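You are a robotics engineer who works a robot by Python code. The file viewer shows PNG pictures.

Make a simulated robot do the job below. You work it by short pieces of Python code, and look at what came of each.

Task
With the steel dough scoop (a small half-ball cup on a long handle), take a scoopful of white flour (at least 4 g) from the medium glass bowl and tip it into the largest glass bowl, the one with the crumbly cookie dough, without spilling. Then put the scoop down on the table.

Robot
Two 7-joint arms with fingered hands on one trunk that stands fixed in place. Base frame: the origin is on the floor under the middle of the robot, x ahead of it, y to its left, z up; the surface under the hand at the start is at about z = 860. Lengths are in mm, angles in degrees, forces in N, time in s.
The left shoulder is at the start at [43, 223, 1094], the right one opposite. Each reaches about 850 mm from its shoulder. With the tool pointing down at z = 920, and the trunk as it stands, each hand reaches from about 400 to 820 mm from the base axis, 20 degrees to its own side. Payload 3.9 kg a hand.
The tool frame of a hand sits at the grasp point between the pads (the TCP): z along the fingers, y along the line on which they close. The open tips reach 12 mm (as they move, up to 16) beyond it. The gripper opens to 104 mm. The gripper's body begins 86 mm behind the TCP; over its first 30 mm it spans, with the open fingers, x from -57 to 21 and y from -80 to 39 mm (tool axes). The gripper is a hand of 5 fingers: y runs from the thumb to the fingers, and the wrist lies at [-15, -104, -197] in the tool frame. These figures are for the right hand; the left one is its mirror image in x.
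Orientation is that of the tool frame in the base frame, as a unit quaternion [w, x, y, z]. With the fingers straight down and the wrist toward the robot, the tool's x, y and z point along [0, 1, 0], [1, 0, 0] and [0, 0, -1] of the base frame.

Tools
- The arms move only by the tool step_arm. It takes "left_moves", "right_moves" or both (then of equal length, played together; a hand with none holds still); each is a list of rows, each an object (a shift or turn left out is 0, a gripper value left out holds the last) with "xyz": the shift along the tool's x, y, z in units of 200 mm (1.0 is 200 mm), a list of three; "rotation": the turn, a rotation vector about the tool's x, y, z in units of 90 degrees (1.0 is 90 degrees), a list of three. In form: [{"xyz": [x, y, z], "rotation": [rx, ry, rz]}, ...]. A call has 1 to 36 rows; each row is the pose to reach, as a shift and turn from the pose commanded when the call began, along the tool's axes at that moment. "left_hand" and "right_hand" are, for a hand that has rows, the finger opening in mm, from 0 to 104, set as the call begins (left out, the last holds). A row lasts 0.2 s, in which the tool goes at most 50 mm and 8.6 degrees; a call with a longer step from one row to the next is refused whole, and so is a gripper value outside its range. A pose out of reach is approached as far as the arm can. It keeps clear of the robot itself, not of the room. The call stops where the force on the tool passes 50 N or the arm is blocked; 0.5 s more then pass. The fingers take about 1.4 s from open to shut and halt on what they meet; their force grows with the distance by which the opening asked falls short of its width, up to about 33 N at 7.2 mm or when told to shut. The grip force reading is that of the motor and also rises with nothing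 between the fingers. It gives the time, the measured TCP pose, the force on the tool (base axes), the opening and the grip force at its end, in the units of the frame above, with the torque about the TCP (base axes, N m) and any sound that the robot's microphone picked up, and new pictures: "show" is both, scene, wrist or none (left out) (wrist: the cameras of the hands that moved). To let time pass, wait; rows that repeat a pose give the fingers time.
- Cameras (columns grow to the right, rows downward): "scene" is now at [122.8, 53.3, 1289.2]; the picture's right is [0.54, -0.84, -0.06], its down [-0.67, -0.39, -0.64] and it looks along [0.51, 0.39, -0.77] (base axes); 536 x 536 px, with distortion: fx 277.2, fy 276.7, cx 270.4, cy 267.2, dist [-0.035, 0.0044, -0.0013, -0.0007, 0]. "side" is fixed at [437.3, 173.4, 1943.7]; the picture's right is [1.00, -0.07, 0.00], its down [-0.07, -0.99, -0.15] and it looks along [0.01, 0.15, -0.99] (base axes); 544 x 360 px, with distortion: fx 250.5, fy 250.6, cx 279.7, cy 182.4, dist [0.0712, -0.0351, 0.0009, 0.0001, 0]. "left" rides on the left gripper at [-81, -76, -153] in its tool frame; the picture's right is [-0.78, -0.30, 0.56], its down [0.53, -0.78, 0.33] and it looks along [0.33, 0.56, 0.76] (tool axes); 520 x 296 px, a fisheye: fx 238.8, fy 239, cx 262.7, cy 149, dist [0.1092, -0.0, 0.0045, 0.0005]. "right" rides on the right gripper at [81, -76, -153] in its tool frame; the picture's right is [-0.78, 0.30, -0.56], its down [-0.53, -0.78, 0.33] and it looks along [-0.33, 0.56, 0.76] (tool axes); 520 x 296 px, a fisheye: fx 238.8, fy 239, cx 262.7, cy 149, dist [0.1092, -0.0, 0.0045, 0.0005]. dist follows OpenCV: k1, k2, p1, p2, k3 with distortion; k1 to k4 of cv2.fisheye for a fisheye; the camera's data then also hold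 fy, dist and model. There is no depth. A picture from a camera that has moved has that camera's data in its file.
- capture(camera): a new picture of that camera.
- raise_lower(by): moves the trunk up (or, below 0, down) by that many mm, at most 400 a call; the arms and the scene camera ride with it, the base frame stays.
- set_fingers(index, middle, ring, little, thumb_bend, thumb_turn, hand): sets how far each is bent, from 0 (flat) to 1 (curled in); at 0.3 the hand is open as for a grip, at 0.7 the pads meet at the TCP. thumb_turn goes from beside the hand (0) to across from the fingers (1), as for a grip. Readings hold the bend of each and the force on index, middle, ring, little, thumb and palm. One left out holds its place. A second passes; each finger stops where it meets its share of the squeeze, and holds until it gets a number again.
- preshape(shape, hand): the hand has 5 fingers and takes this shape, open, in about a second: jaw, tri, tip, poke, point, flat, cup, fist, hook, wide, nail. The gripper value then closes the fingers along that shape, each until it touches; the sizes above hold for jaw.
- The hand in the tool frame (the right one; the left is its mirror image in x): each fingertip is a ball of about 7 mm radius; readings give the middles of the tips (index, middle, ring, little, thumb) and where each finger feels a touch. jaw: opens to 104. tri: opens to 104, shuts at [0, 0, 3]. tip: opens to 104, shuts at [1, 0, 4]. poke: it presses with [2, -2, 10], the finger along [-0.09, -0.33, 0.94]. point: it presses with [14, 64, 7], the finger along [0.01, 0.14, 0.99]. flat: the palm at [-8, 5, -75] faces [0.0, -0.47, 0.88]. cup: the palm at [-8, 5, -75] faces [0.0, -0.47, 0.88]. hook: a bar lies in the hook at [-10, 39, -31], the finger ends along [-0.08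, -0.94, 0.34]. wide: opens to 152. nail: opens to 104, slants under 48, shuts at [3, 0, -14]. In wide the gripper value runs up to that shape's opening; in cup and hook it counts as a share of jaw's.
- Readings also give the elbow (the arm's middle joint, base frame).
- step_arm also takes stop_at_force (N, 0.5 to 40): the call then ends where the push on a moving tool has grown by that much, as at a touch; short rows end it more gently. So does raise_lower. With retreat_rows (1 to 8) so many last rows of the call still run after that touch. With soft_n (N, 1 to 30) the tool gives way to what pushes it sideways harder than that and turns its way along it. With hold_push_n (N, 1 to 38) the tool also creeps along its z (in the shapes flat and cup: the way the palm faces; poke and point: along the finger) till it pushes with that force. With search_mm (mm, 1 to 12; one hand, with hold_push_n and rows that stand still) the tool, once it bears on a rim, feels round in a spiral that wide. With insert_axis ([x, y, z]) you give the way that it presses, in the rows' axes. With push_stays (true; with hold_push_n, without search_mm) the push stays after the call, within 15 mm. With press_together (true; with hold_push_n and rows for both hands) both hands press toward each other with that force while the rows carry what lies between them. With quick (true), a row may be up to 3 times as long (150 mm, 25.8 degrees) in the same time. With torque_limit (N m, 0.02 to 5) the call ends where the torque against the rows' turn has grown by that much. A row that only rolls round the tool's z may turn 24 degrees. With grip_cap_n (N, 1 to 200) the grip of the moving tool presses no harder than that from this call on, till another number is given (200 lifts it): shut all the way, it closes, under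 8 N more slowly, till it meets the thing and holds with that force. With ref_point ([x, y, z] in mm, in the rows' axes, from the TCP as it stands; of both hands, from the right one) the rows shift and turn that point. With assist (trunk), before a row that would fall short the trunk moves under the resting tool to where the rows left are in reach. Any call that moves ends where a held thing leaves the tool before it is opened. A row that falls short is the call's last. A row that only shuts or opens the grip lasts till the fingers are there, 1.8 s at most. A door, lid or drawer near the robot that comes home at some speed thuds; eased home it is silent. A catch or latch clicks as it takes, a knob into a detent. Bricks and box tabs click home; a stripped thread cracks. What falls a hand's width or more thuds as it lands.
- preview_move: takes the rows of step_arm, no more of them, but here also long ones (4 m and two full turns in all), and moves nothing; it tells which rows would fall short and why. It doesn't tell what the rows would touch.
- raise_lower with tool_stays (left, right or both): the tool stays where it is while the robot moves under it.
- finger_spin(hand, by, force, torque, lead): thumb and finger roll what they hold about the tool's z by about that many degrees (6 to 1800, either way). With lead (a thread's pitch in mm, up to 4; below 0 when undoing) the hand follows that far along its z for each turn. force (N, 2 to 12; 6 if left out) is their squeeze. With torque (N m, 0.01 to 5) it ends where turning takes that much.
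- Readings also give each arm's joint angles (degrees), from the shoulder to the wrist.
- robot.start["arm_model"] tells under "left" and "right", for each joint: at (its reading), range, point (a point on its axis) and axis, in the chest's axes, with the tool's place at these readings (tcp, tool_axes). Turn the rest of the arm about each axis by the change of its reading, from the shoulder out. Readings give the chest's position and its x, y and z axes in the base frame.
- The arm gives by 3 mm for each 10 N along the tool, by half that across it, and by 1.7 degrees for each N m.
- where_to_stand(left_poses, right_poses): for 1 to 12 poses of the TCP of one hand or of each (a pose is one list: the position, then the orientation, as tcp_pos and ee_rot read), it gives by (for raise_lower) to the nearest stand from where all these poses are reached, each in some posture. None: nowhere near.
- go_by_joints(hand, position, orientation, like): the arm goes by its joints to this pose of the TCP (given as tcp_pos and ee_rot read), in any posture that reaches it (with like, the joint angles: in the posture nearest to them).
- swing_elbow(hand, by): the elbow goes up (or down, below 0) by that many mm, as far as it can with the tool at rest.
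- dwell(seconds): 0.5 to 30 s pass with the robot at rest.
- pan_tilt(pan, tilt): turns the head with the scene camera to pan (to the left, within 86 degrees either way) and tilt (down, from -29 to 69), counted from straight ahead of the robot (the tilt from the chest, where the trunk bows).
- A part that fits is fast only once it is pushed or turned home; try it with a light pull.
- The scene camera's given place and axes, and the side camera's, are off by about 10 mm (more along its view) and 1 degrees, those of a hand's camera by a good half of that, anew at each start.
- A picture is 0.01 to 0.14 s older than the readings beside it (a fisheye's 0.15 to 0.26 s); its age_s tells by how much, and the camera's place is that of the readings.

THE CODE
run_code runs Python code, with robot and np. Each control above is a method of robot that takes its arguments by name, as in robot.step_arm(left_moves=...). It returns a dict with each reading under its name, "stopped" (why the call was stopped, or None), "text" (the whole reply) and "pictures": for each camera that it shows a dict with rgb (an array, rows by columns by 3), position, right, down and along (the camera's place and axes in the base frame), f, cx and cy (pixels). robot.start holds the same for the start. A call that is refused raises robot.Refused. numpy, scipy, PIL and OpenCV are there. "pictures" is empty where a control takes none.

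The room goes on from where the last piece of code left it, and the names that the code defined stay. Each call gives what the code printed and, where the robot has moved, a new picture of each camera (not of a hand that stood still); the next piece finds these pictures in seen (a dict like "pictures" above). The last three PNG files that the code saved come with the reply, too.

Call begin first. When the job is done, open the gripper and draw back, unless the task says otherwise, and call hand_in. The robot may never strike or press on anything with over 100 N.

Request:
begin()

```text
The code runs in /workdir/runs/start0.
time_s: 0.0
left_tcp_pos: [408.2, 456.3, 1054.6]
left_ee_rot: [0.001, 0.706, 0.708, 0.0]
left_wrist_force: [0.3, -0.3, -0.7]
left_torque: [0.0, -0.01, 0.01]
left_gripper_width: 103.6
left_grasp_force: 0.1
left_shape: jaw
left_bend: [0.3, 0.3, 0.3, 0.3, 0.3, 0.97]
left_finger forces: [0.0, 0.0, 0.2, 0.0, 0.1, 0.1]
left_fingertips: [[-5.8, 57.2, 3.2], [11.9, 58.8, 3.7], [27.2, 60.2, 0.3], [43.5, 57.3, -18.5], [0.1, -59.3, 2.4]]
left_joint angles: [28.8, 85.2, 12.8, 110.5, 84.9, -89.8, 19.4]
left_elbow: [68.5, 550.4, 1078.8]
right_tcp_pos: [296.4, 59.1, 1156.6]
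right_ee_rot: [-0.001, 0.707, 0.708, 0.0]
right_wrist_force: [-0.5, -0.3, -0.1]
right_torque: [-0.01, 0.02, -0.02]
right_gripper_width: 103.3
right_grasp_force: 0.1
right_shape: jaw
right_bend: [0.3, 0.3, 0.3, 0.3, 0.3, 0.97]
right_finger forces: [0.0, 0.0, 0.0, 0.1, 0.0, 0.1]
right_fingertips: [[5.4, 58.2, 2.5], [-11.2, 59.4, 4.0], [-28.1, 58.7, 0.0], [-43.3, 57.5, -18.6], [0.4, -59.2, 1.8]]
right_joint angles: [144.0, 8.8, -77.9, 109.0, -75.5, 99.1, -77.5]
right_elbow: [255.8, -254.2, 1337.9]
trunk travel left (down, up): [-214.0, 177.0]
chest position: [2.3, 2.1, 1097.6]
chest axes: [[0.9935, 0.0001, -0.1134], [-0.0004, 1.0, -0.0023], [0.1134, 0.0023, 0.9935]]
head pan, tilt: [33.1, 44.8]
at 0 s; pictures: scene, right, left, side
```

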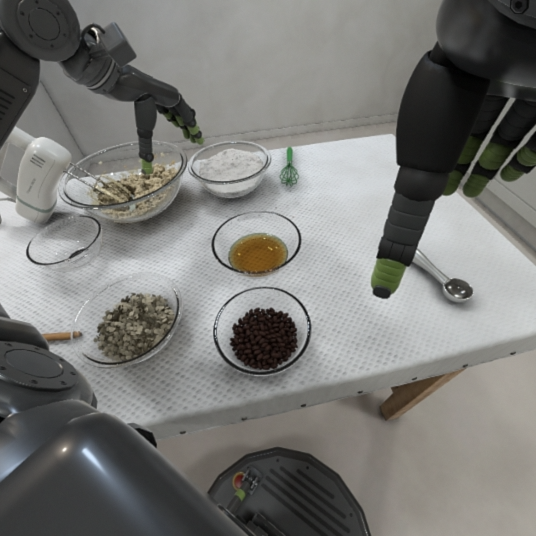

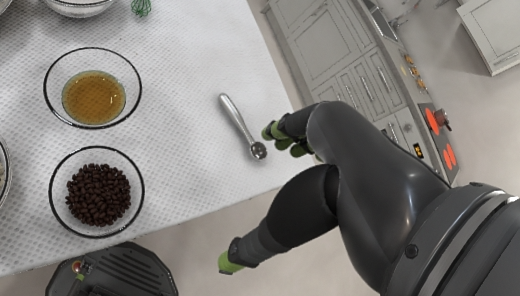

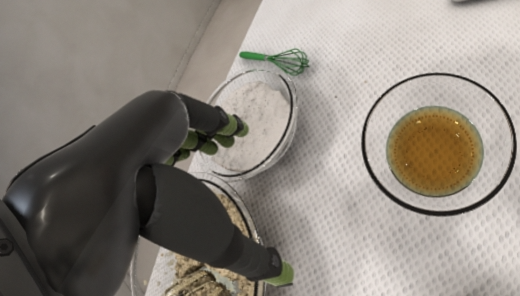

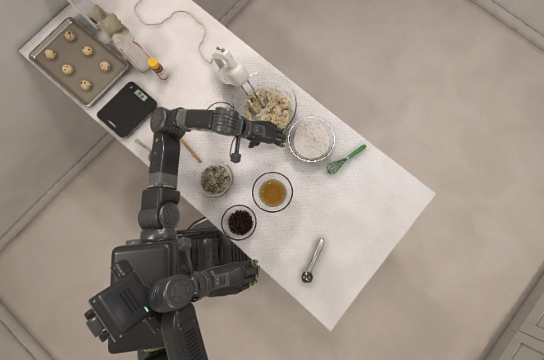

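```python
import cv2, json
from PIL import Image
print(robot.start.keys())
for k,v in robot.start['pictures'].items():
    print(k,{a:(b if a!='rgb' else b.shape) for a,b in v.items()})
print(json.dumps(robot.start['arm_model'],default=lambda o:np.array(o).tolist()))
def up(p,name,box=None,s=3):
    im=p['rgb'] if isinstance(p,dict) else p
    im=Image.fromarray(np.asarray(im).astype(np.uint8))
    if box: im=im.crop(box)
    im=im.resize((int(im.width*s),int(im.height*s)),Image.BICUBIC); im.save(name)
P0=robot.start['pictures']
up(P0['side'],'a.png',(150,30,450,340),4)
up(P0['scene'],'b.png',None,2.3)
up(P0['right'],'c.png',(170,60,330,200),7)
```

```text
dict_keys(['stopped', 'text', 'time_s', 'left_tcp_pos', 'left_ee_rot', 'left_wrist_force', 'left_torque', 'left_gripper_width', 'left_grasp_force', 'left_shape', 'left_bend', 'left_finger forces', 'left_fingertips', 'left_joint angles', 'left_elbow', 'right_tcp_pos', 'right_ee_rot', 'right_wrist_force', 'right_torque', 'right_gripper_width', 'right_grasp_force', 'right_shape', 'right_bend', 'right_finger forces', 'right_fingertips', 'right_joint angles', 'right_elbow', 'trunk travel left (down, up)', 'chest position', 'chest axes', 'head pan, tilt', 'pictures', 'arm_model'])
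scene {'position': array([ 122.8,   53.3, 1289.2]), 'right': array([ 0.5423, -0.838 , -0.0599]), 'down': array([-0.6671, -0.3862, -0.6371]), 'along': array([ 0.5107,  0.3855, -0.7685]), 'f': 277.2, 'cx': 270.4, 'cy': 267.2, 'fy': 276.7, 'dist': array([-0.035 ,  0.0044, -0.0013, -0.0007,  0.    ]), 'model': 'radial', 'age_s': 0.028, 'rgb': (536, 536, 3)}
right {'position': array([ 218.8,  141.4, 1307.1]), 'right': array([ 0.2967, -0.7759,  0.5569]), 'down': array([-0.7768, -0.5353, -0.3319]), 'along': array([ 0.5555, -0.3341, -0.7614]), 'f': 238.8, 'cx': 262.7, 'cy': 149.0, 'fy': 239.0, 'dist': array([ 0.1092, -0.    ,  0.0045,  0.0005]), 'model': 'fisheye', 'age_s': 0.253, 'rgb': (296, 520, 3)}
left {'position': array([ 333.8,  374.5, 1208.7]), 'right': array([-0.2948, -0.7775, -0.5555]), 'down': array([-0.7787,  0.5324, -0.332 ]), 'along': array([ 0.5539,  0.3347, -0.7624]), 'f': 238.8, 'cx': 262.7, 'cy': 149.0, 'fy': 239.0, 'dist': array([ 0.1092, -0.    ,  0.0045,  0.0005]), 'model': 'fisheye', 'age_s': 0.221, 'rgb': (296, 520, 3)}
side {'position': array([ 437.3,  173.4, 1943.7]), 'right': array([ 0.9975, -0.07  ,  0.    ]), 'down': array([-0.0692, -0.9859, -0.1522]), 'along': array([ 0.0107,  0.1519, -0.9883]), 'f': 250.5, 'cx': 279.7, 'cy': 182.4, 'fy': 250.6, 'dist': array([ 0.0712, -0.0351,  0.0009,  0.0001,  0.    ]), 'model': 'radial', 'age_s': 0.047, 'rgb': (360, 544, 3)}
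{"left": {"at": [28.77, 85.22, 12.79, 110.48, 84.91, -89.8, 19.4], "range": [[-66.0, 170.0], [-23.0, 147.0], [-147.0, 147.0], [2.0, 144.0], [-164.0, 164.0], [-115.0, 115.0], [-172.0, 172.0]], "point": [[39.6, 151.0, 0.9], [39.6, 220.5, 1.1], [43.5, 318.5, -5.9], [67.6, 547.4, -8.8], [140.1, 534.0, 57.0], [281.4, 465.6, 189.8], [319.3, 465.8, 149.9]], "axis": [[0.0003, -1.0, -0.0023], [0.8765, -0.0009, 0.4814], [-0.0398, -0.9967, 0.0707], [0.6619, -0.0793, -0.7454], [-0.6873, 0.3327, -0.6458], [-0.2392, -0.943, -0.2312], [-0.6883, -0.0032, 0.7254]], "slides": [false, false, false, false, false, false, false], "tcp": [407.6, 451.3, 5.6], "tool_axes": [[-0.0018, 1.0, 0.0028], [0.9936, 0.0015, 0.1132], [0.1132, 0.0029, -0.9936]]}, "right": {"at": [144.05, 8.83, -77.95, 109.0, -75.53, 99.1, -77.48], "range": [[-66.0, 170.0], [-23.0, 147.0], [-147.0, 147.0], [2.0, 144.0], [-164.0, 164.0], [-115.0, 115.0], [-172.0, 172.0]], "point": [[39.7, -156.1, 0.2], [39.7, -225.6, 0.1], [96.7, -240.8, 78.7], [228.1, -257.1, 267.0], [212.8, -160.5, 281.1], [158.2, 37.7, 275.4], [196.1, 38.0, 235.5]], "axis": [[0.0003, -1.0, -0.0023], [0.8097, 0.0016, -0.5869], [0.58, -0.1552, 0.7997], [-0.8106, -0.2078, 0.5475], [-0.2656, 0.9637, -0.0275], [-0.7079, -0.2143, -0.6731], [0.6883, 0.0049, -0.7254]], "slides": [false, false, false, false, false, false, false], "tcp": [284.3, 53.8, 91.3], "tool_axes": [[-0.0015, 1.0, 0.0053], [0.9936, 0.0009, 0.1131], [0.1131, 0.0054, -0.9936]]}}
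at 0 s; pictures: a.png, b.png, c.png
```

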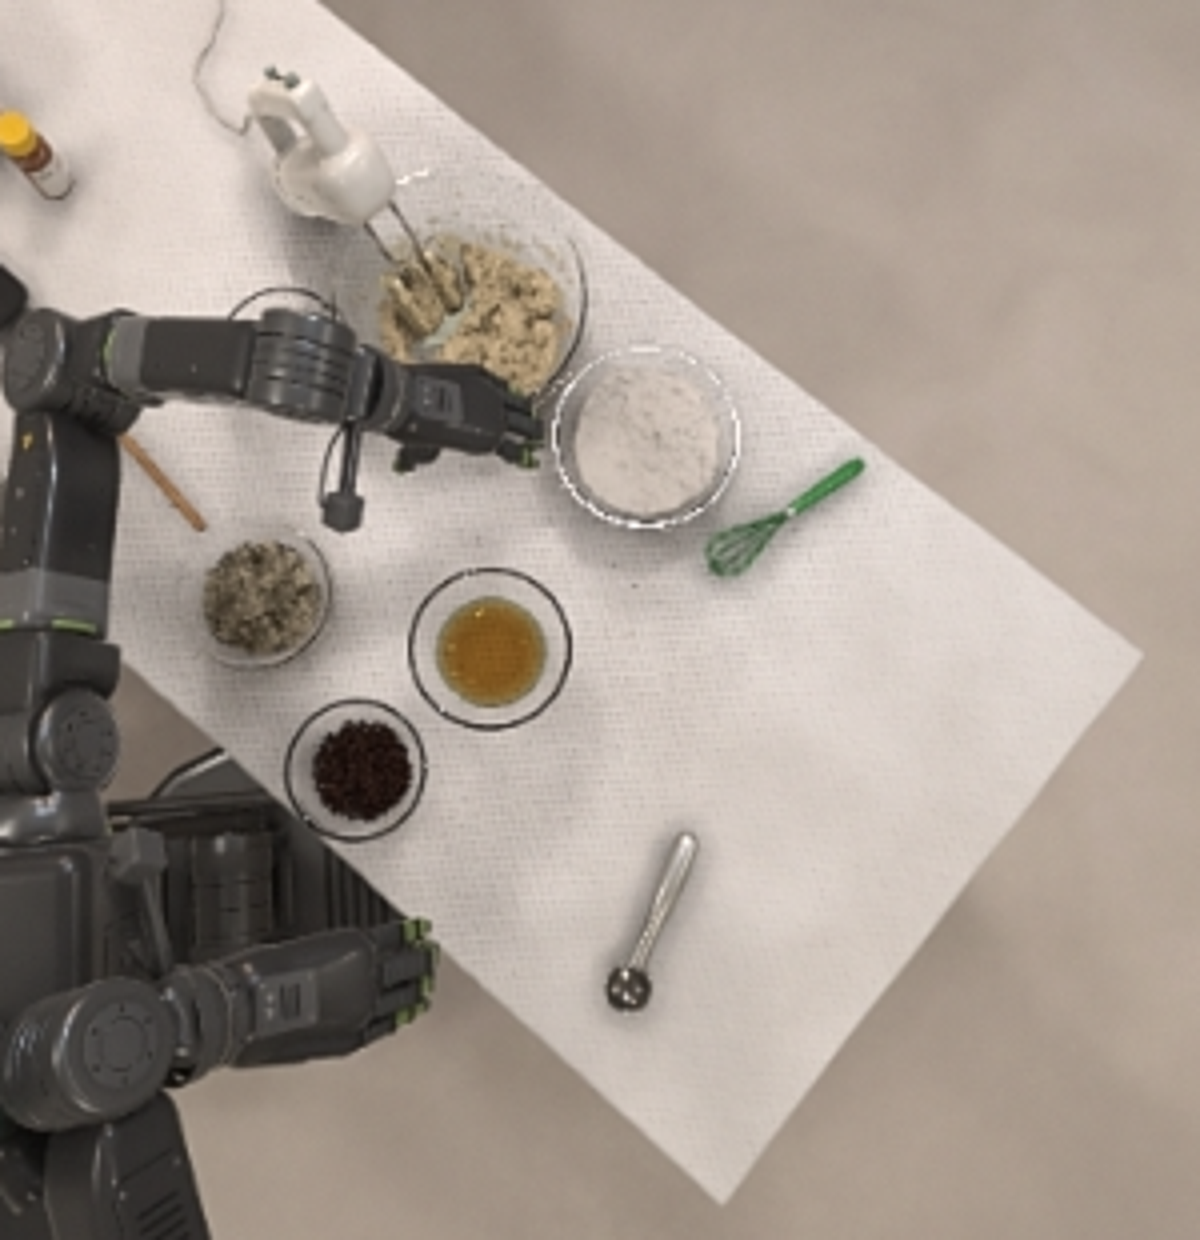

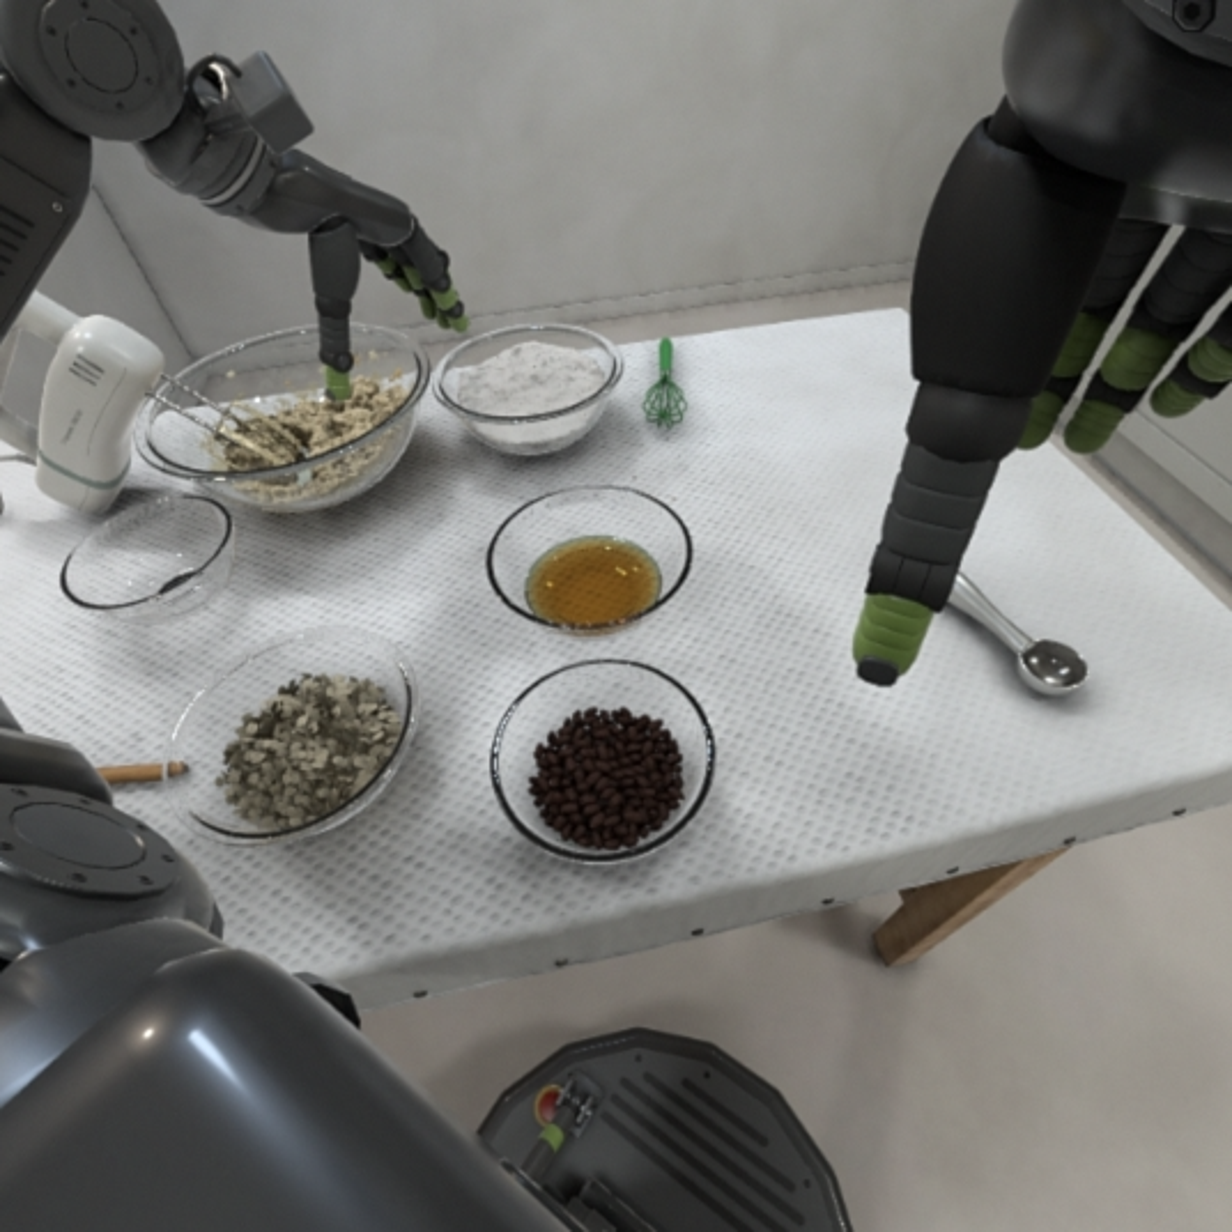

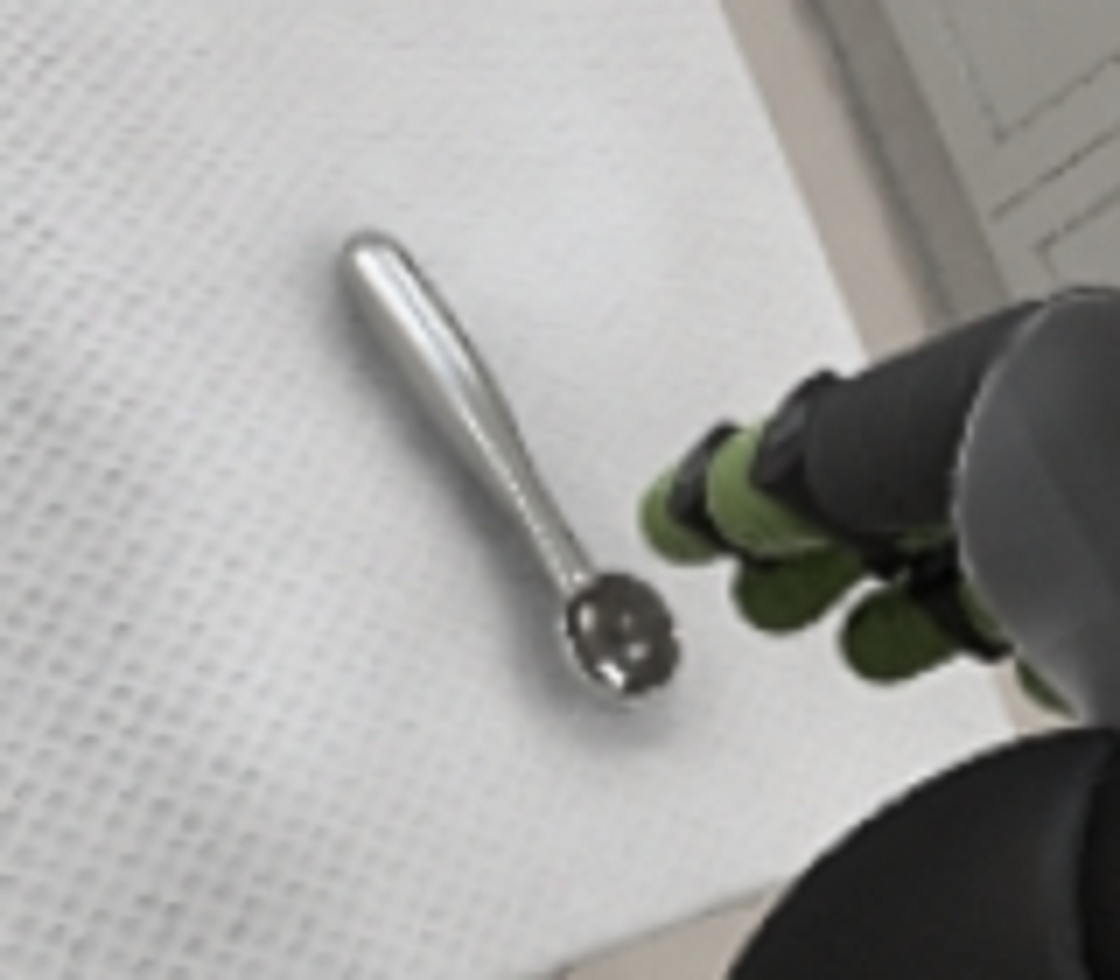

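```python
from scipy.spatial.transform import Rotation as Rot
from scipy.optimize import least_squares
np.set_printoptions(precision=2,suppress=True,linewidth=160)
def Kof(p): return np.array([[p['f'],0,p['cx']],[0,p['fy'],p['cy']],[0,0,1.]])
def Rc(p): return np.array([p['right'],p['down'],p['along']]).T
def ray(p,uv):
    pt=np.array(uv,float).reshape(1,1,2)
    if p['model']=='fisheye': n=cv2.fisheye.undistortPoints(pt,Kof(p),np.array(p['dist'],float))
    else: n=cv2.undistortPoints(pt,Kof(p),np.array(p['dist'],float))
    d=Rc(p)@np.array([n[0,0,0],n[0,0,1],1.]); return np.array(p['position'],float),d/np.linalg.norm(d)
def proj(p,X):
    X=np.atleast_2d(np.array(X,float)); c=(X-p['position'])@Rc(p)
    if p['model']=='fisheye':
        r=np.hypot(c[:,0],c[:,1]); th=np.arctan2(r,c[:,2]); k=p['dist']
        td=th*(1+k[0]*th**2+k[1]*th**4+k[2]*th**6+k[3]*th**8)
        s=td/np.maximum(r,1e-9)
        return np.c_[p['f']*c[:,0]*s+p['cx'],p['fy']*c[:,1]*s+p['cy']]
    o,_=cv2.projectPoints(c.reshape(-1,1,3),np.zeros(3),np.zeros(3),Kof(p),np.array(p['dist'],float))
    return o.reshape(-1,2)
def onz(p,uv,z):
    o,d=ray(p,uv); return o+d*(z-o[2])/d[2]
def tri(obs):
    A=np.zeros((3,3));b=np.zeros(3);rs=[]
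    for p,uv in obs:
        o,d=ray(p,uv);M=np.eye(3)-np.outer(d,d);A+=M;b+=M@o;rs.append((o,M))
    X=np.linalg.solve(A,b); return X,[round(float(np.linalg.norm(M@(X-o))),1) for o,M in rs]
S=lambda u,v:(150+u/4-.375,30+v/4-.375)
C=lambda u,v:(u/2.3-.28,v/2.3-.28)
Rr=lambda u,v:(170+u/7-.43,60+v/7-.43)
print('cup',tri([(P0['side'],S(628,988)),(P0['scene'],C(1053,663)),(P0['right'],Rr(622,636))]))
print('end',tri([(P0['side'],S(689,834)),(P0['right'],Rr(363,233))]))
print('cup',onz(P0['side'],S(628,988),880),onz(P0['scene'],C(1053,663),880),onz(P0['right'],Rr(622,636),880))
print('end',onz(P0['side'],S(689,834),868),onz(P0['right'],Rr(363,233),868))
print('corner',tri([(P0['side'],S(1143,653)),(P0['scene'],C(905,309))]))
print('whisk end',tri([(P0['side'],S(862,463)),(P0['scene'],C(666,339)),(P0['left'],(241,55))]))
def fitcircle(obs,x0):
    def f(x):
        r=[]
        for p,pts in obs:
            for uv in pts:
                X=onz(p,uv,x[2]); r.append(np.hypot(*(X[:2]-x[:2]))-x[3])
        return r
    s=least_squares(f,x0); return s.x,np.round(s.fun,1)
print('flour',fitcircle([(P0['side'],[S(553,437),S(740,437),S(645,347),S(645,527)]),(P0['scene'],[C(433,380),C(623,362),C(535,324),C(520,420)]),(P0['left'],[(298,110),(258,68),(240,179)])],[570,480,950,90]))
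print('dough',fitcircle([(P0['side'],[S(587,290),S(560,372),S(420,172),S(570,230)]),(P0['scene'],[C(135,425),C(431,365),C(330,323),C(230,480),C(370,437),C(200,358)])],[400,600,960,120]))
print('honey',fitcircle([(P0['side'],[S(409,648),S(572,648),S(490,568),S(490,729)]),(P0['scene'],[C(488,560),C(692,552),C(595,486),C(590,629)]),(P0['left'],[(363,145),(516,140),(440,73),(438,214)]),(P0['right'],[(44,88),(142,88),(93,48),(93,127)])],[400,280,930,80]))
print('choc',fitcircle([(P0['side'],[S(287,770),S(426,770),S(357,700),S(357,839)]),(P0['scene'],[C(493,762),C(714,755),C(605,660),C(600,860)]),(P0['right'],[(50,192),(144,192),(97,146),(97,237)])],[400,280,930,80]))
for uv in [(1143,653),(723,1203),(320,0),(120,665)]: print(onz(P0['side'],S(*uv),860))
```

```text
cup (array([533.11, -52.38, 862.93]), [4.3, 3.7, 7.5])
end (array([608.53,  96.87, 866.33]), [5.4, 5.4])
cup [529.98 -52.83 880.  ] [519.22 -51.54 880.  ] [520.09 -37.21 880.  ]
end [608.23  91.57 868.  ] [606.8  102.46 868.  ]
corner (array([1121.43,  243.1 ,  839.51]), [7.5, 7.5])
whisk end (array([834.82, 476.53, 877.75]), [3.0, 8.1, 10.6])
flour (array([591.85, 500.2 , 944.55,  98.2 ]), array([-0.8, -2.9, -1.6, -2.1,  4.5,  2. , -2.3,  2.7, -4.7,  6. , -0.8]))
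dough (array([401.24, 648.35, 979.11, 139.24]), array([-1.9, -4.4,  0.6,  1.2, -2.3,  5. , -2.1, -1.3,  2. ,  3.3]))
honey (array([413.55, 296.32, 924.4 ,  82.81]), array([-1.3,  2.4, -1.5,  1.5,  3.7, -2.1, -3.5,  2.4,  3.8,  2.3,  8.1, -1.8,  1.9, -6.7, -4.1, -5.1]))
choc (array([271.47, 188.27, 916.78,  69.85]), array([-1.1,  1.8, -6.6,  4.9,  4.6, -0.7, -0. ,  3.3,  1.4, -4.6,  2.5, -5.5]))
[1106.97  248.94  860.  ]
[ 606.52 -260.48  860.  ]
[ 264.36 1084.3   860.  ]
[ 15.99 311.8  860.  ]
at 0 s; pictures: none, as the robot has not moved
```

```python
from scipy.spatial.transform import Slerp
ST=dict(robot.start)
def upd(r):
    for k,v in r.items():
        if k not in('pictures',): ST[k]=v
    return r
def q2R(q): return Rot.from_quat([q[1],q[2],q[3],q[0]]).as_matrix()
def R2q(R):
    q=Rot.from_matrix(R).as_quat(); return [float(q[3]),float(q[0]),float(q[1]),float(q[2])]
def pose(h): return np.array(ST[h+'_tcp_pos'],float),q2R(ST[h+'_ee_rot'])
R0=np.array([[0,1,0],[1,0,0],[0,0,-1.]]).T
def rz(a): return Rot.from_euler('z',a,degrees=True).as_matrix()
def rax(ax,a): ax=np.array(ax,float); return Rot.from_rotvec(ax/np.linalg.norm(ax)*np.radians(a)).as_matrix()
def rel(p0,Ra,p,R):
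    return {'xyz':[float(v) for v in Ra.T@(np.array(p)-p0)/200],'rotation':[float(v) for v in Rot.from_matrix(Ra.T@R).as_rotvec()/(np.pi/2)]}
def interp(p0,Ra,p1,Rb,mm=30,deg=6,ease=False):
    d=np.linalg.norm(np.array(p1)-p0); rv=Rot.from_matrix(Ra.T@Rb).as_rotvec(); a=np.degrees(np.linalg.norm(rv))
    n=max(1,int(np.ceil(max(d/mm,a/deg)*(1.57 if ease else 1))))
    out=[]
    for i in range(1,n+1):
        t=i/n
        if ease: t=.5-.5*np.cos(np.pi*t)
        out.append((p0+(np.array(p1)-p0)*t,Ra@Rot.from_rotvec(rv*t).as_matrix()))
    return out
def brief(h,r=None):
    p,R=pose(h)
    print(h,'t',ST['time_s'],'stop',ST.get('stopped'),'p',p,'x',R[:,0],'z',R[:,2],'F',ST[h+'_wrist_force'],'T',ST[h+'_torque'],'w',ST[h+'_gripper_width'],'g',ST[h+'_grasp_force'],'J',ST[h+'_joint angles'],'elb',ST[h+'_elbow'])
def run(h,path,quiet=False,**kw):
    r=None
    for i in range(0,len(path),36):
        p0,Ra=pose(h)
        rows=[rel(p0,Ra,p,R) for p,R in path[i:i+36]]
        r=upd(robot.step_arm(**{h+'_moves':rows},**kw))
        if r['stopped']: break
    if not quiet: brief(h)
    return r
def go(h,p,R=None,mm=30,deg=6,ease=False,**kw):
    p0,Ra=pose(h)
    if R is None: R=Ra
    return run(h,interp(p0,Ra,np.array(p,float),R,mm,deg,ease),**kw)
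def prev(h,path):
    p0,Ra=pose(h)
    r=robot.preview_move(**{h+'_moves':[rel(p0,Ra,p,R) for p,R in path]}); print(r['text']); return r
prev('right',[(np.array([330,-130,1150.]),R0),(np.array([380,-330,1120.]),R0)])
Rg=rz(-29)@R0
prev('left',[(np.array([480,300,1080.]),rz(-15)@R0),(np.array([580,50,1000.]),Rg),(np.array([580,50,872.]),Rg)])
```

```text
every row is in reach
right fingertips at the last pose, as now bent (base frame): [[437.0, -325.0, 1117.0], [438.0, -342.0, 1116.0], [438.0, -359.0, 1120.0], [436.0, -374.0, 1139.0], [320.0, -331.0, 1118.0]]
every row is in reach
left fingertips at the last pose, as now bent (base frame): [[628.0, 15.0, 869.0], [637.0, 30.0, 868.0], [646.0, 44.0, 872.0], [651.0, 58.0, 891.0], [528.0, 77.0, 871.0]]
at 0 s; pictures: scene, side
```

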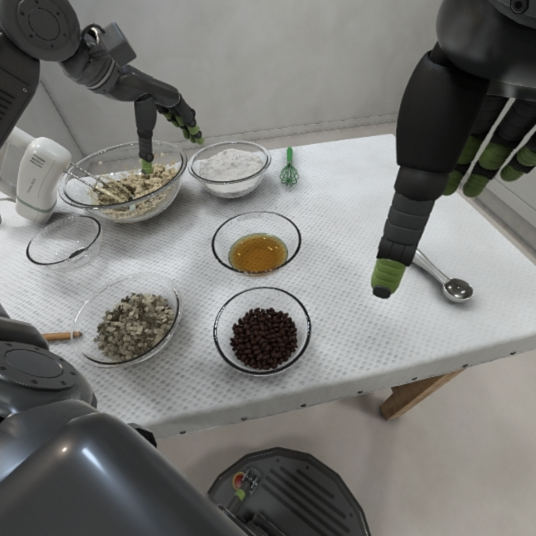

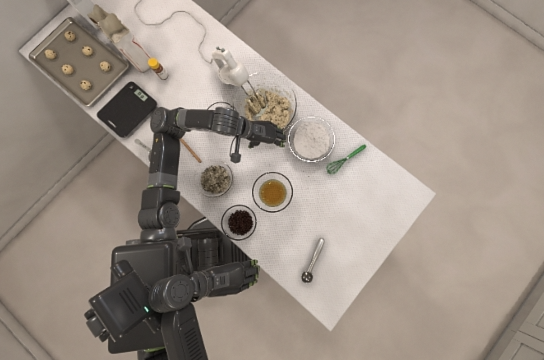

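```python
r=go('right',[380,-100,1140],R0,show='wrist'); PR1=r['pictures']['right']
r=go('right',[400,-300,1100],R0)
r=go('left',[480,560,1100],R0,show='both'); PL1=r['pictures']['left']; PS1=r['pictures']['scene']
up(PL1,'a.png',None,2.5); up(PR1,'b.png',None,2.5)
```

```text
right t 2.5 stop None p [ 379.2 -102.3 1141. ] x [-0.  1.  0.] z [-0. -0. -1.] F [-0.3, 0.0, 0.8] T [0.01, -0.04, 0.02] w 103.3 g 0.0 J [137.7, 38.9, -84.2, 119.6, -82.9, 95.6, -98.8] elb [242.2, -412.3, 1275.7]
right t 5.1 stop None p [ 400.8 -298.3 1097.2] x [-0.  1.  0.] z [-0.  0. -1.] F [-0.8, 1.1, -0.8] T [-0.03, -0.02, -0.01] w 103.3 g 0.0 J [131.7, 73.5, -86.0, 122.9, -89.1, 92.1, -130.6] elb [131.3, -529.4, 1158.8]
left t 7.0 stop None p [ 482.1  560.8 1099.2] x [-0.  1. -0.] z [ 0. -0. -1.] F [0.5, -0.1, -0.2] T [0.02, 0.02, -0.02] w 103.7 g 0.0 J [-5.2, 112.9, 21.3, 74.3, 114.2, -66.9, -6.9] elb [91.0, 523.8, 1218.8]
at 7 s; pictures: scene, right, left, side, a.png, b.png
```

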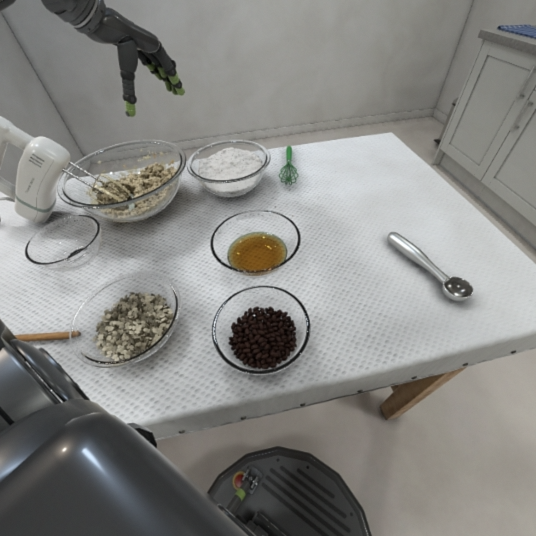

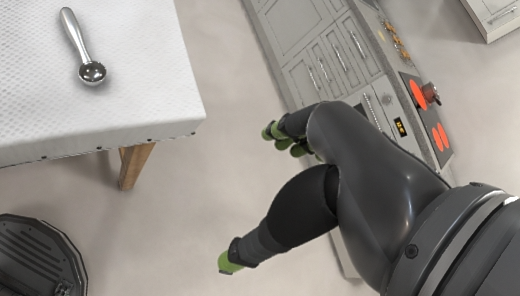

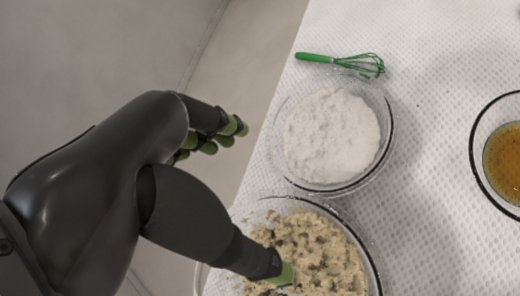

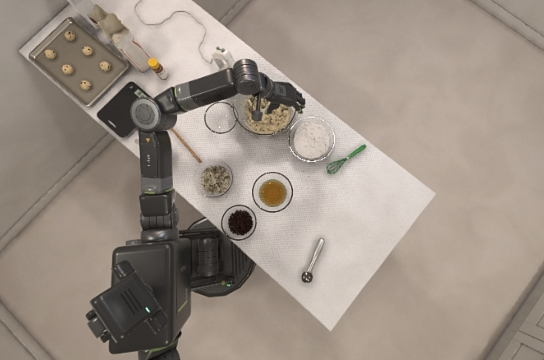

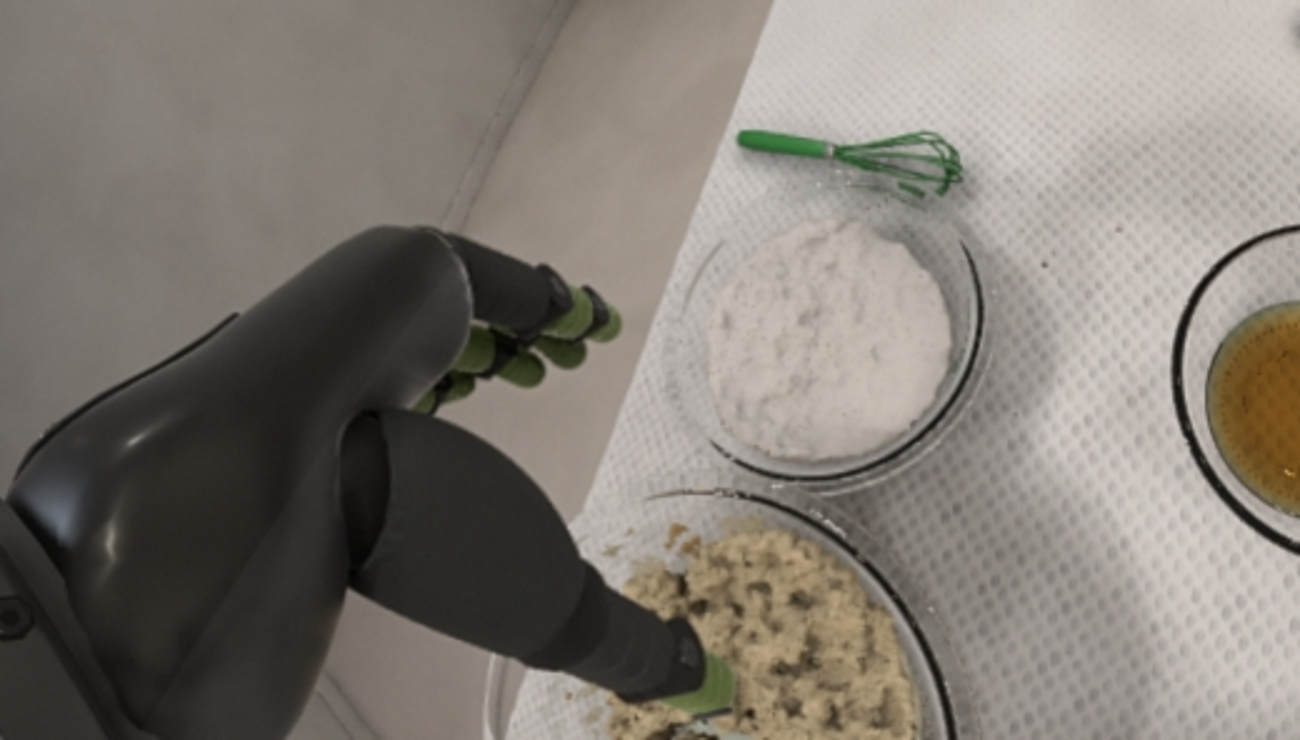

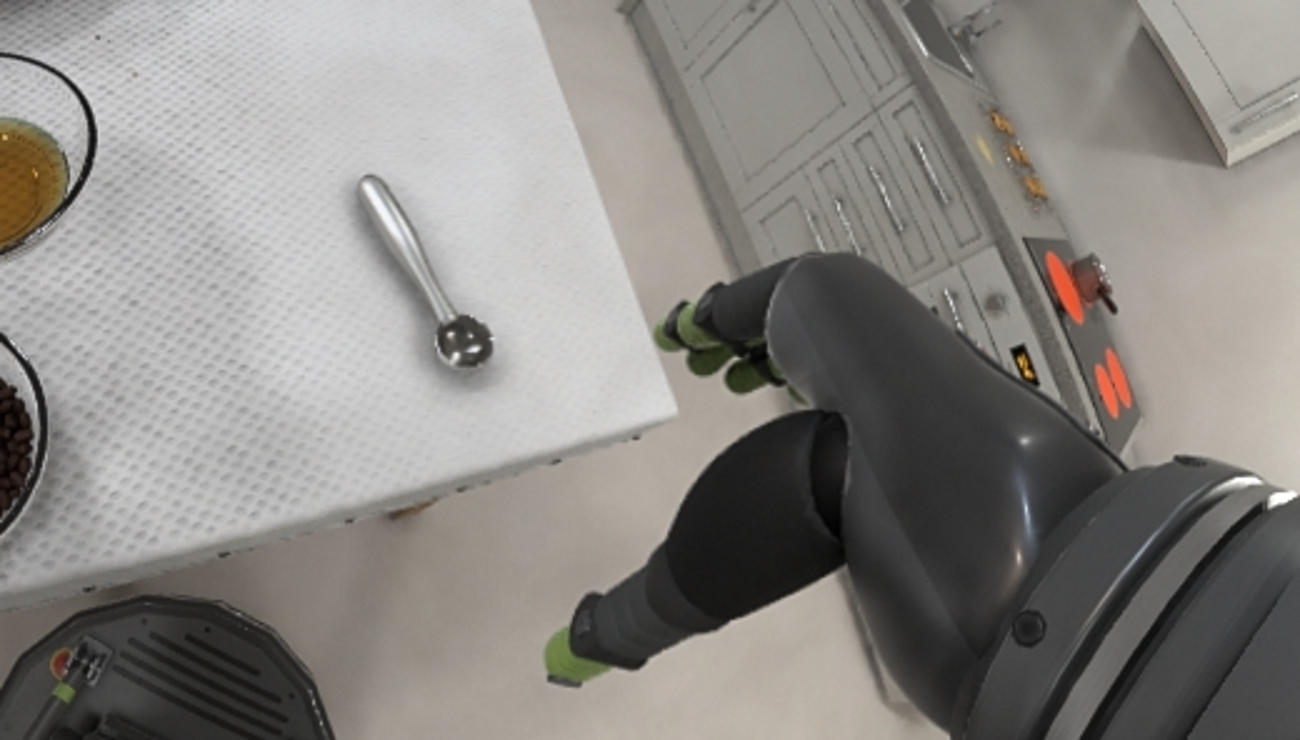

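```python
VIEWS=[]
def look(h='left',scene=False):
    robot.dwell(seconds=0.5)
    r=robot.capture(camera=h); 
    p=r['pictures'][h]; p=dict(p); p['tcp']=pose(h); VIEWS.append(p); return p
PL1=look()
go('left',[480,700,1120],R0); PL2=look()
go('left',[560,560,1060],rz(20)@R0); PL3=look()
go('left',[560,480,1060],rz(60)@R0); PL4=look()
up(PL2,'a.png',None,2.5); up(PL3,'b.png',None,2.5); up(PL4,'c.png',None,2.5)
```

```text
left t 10.0 stop None p [ 483.1  692.2 1123.1] x [0.01 1.   0.  ] z [-0.  0. -1.] F [0.1, 0.7, -1.1] T [-0.03, 0.01, 0.01] w 103.7 g 0.1 J [-44.3, 127.2, 41.3, 8.4, 136.7, -85.3, -47.5] elb [212.4, 477.2, 1213.3]
left t 12.5 stop None p [ 556.6  562.1 1059.6] x [-0.34  0.94 -0.  ] z [ 0.  0. -1.] F [0.2, -0.2, -0.3] T [-0.02, -0.01, 0.03] w 103.7 g 0.0 J [-32.1, 117.5, 40.0, 68.7, 98.5, -60.8, 20.0] elb [153.4, 507.4, 1215.2]
left t 15.4 stop None p [ 559.4  481.4 1059.6] x [-0.86  0.5   0.  ] z [-0.  0. -1.] F [0.1, 0.3, 0.1] T [-0.01, -0.04, -0.02] w 103.7 g 0.1 J [-31.0, 133.6, 32.5, 79.5, 88.9, -75.7, 79.7] elb [197.4, 452.5, 1274.2]
at 16 s; pictures: scene, left, side, a.png, b.png, c.png
```

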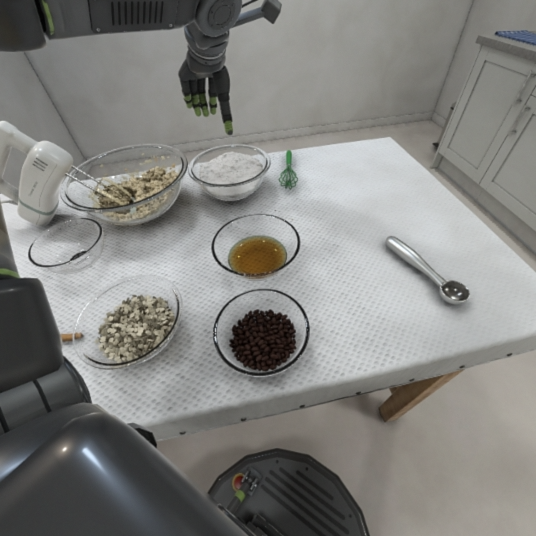

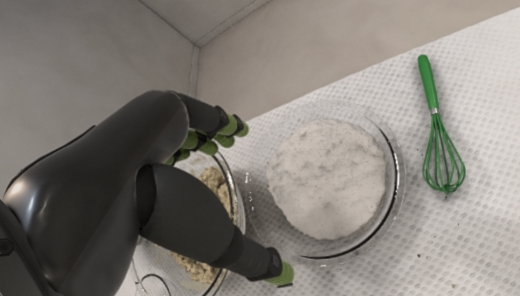

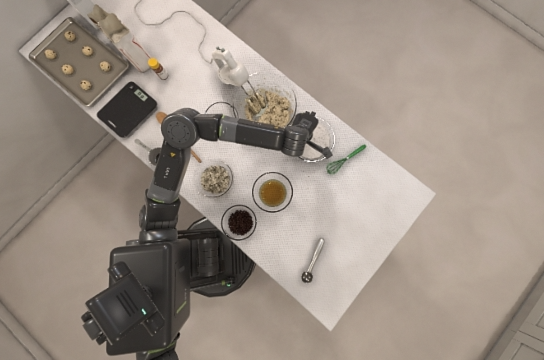

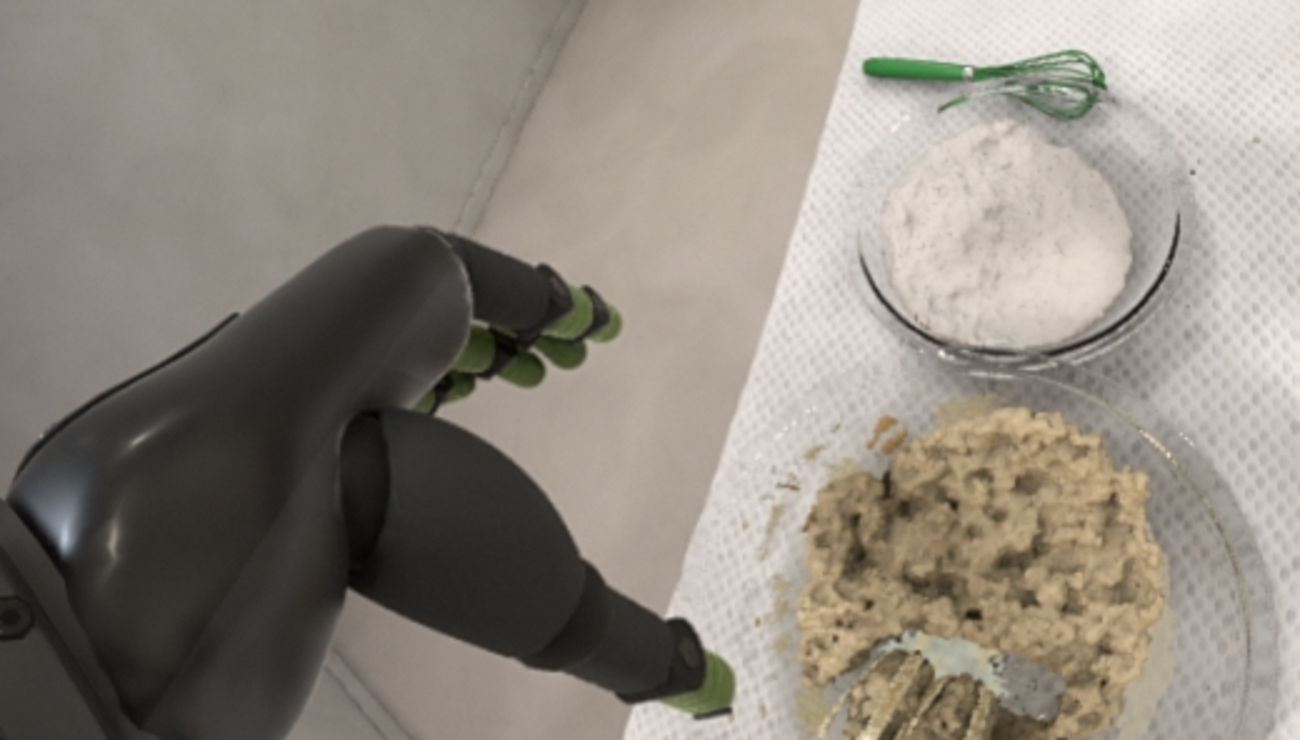

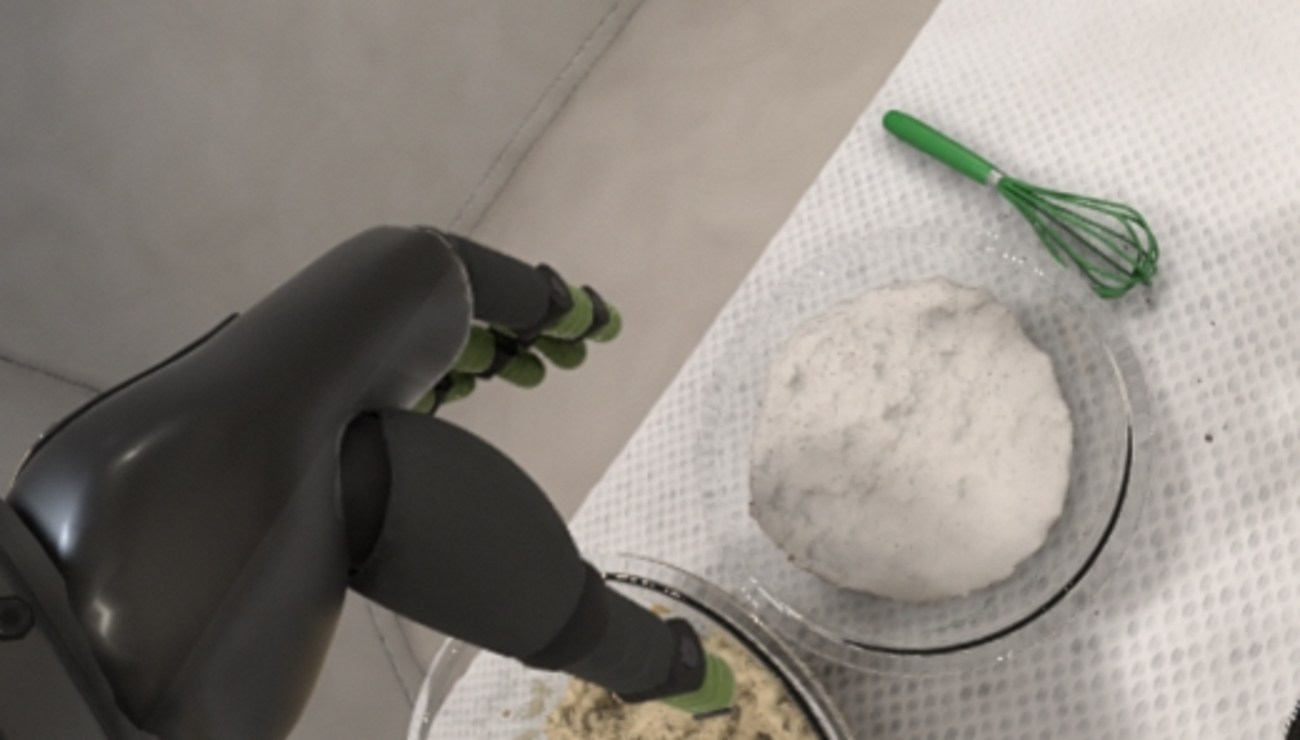

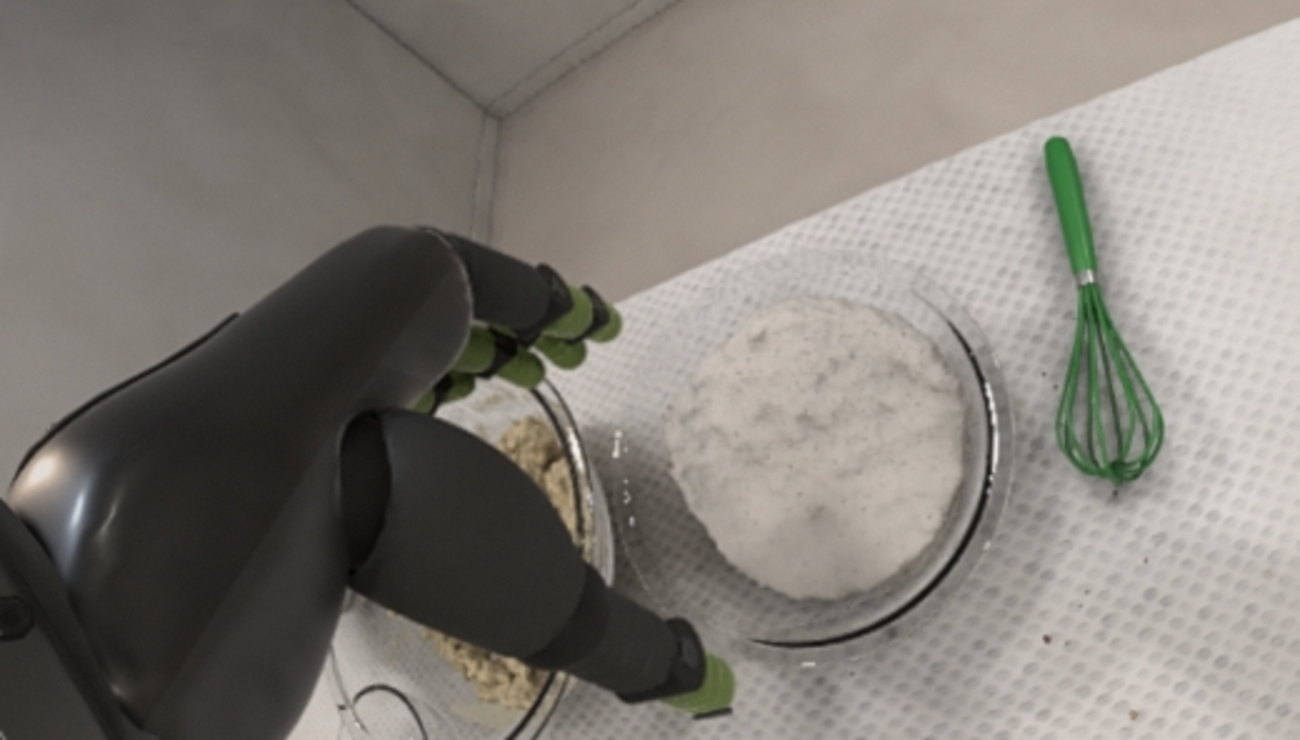

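```python
go('left',[540,330,1050],rz(10)@R0); PL5=look()
go('left',[570,170,1020],rz(-29)@R0); PL6=look()
go('left',[580,60,960],rz(-29)@R0); PL7=look()
up(PL5,'a.png',None,2.5); up(PL6,'b.png',None,2.5); up(PL7,'c.png',None,2.5)
```

```text
left t 18.2 stop None p [ 539.4  328.9 1049.8] x [-0.17  0.98 -0.01] z [ 0.01 -0.01 -1.  ] F [-0.1, 0.6, 0.6] T [0.01, 0.02, 0.01] w 103.7 g 0.1 J [-27.5, 127.1, 40.5, 101.2, 91.4, -58.8, 52.1] elb [168.3, 476.2, 1263.6]
left t 20.6 stop None p [ 571.   170.9 1019.6] x [0.48 0.88 0.  ] z [-0.01  0.01 -1.  ] F [-0.2, 0.4, -0.1] T [0.0, 0.0, -0.01] w 103.7 g 0.0 J [-45.8, 139.7, 55.6, 93.4, 106.7, -46.6, 18.6] elb [252.1, 422.9, 1254.2]
left t 23.3 stop None p [578.9  76.5 968.6] x [ 0.48  0.88 -0.  ] z [ 0.   -0.01 -1.  ] F [0.4, 0.1, 0.3] T [0.01, 0.02, -0.03] w 103.7 g 0.0 J [-65.6, 146.6, 76.6, 93.1, 84.1, -54.0, 36.0] elb [314.4, 387.3, 1182.4]
at 24 s; pictures: scene, left, side, a.png, b.png, c.png
```

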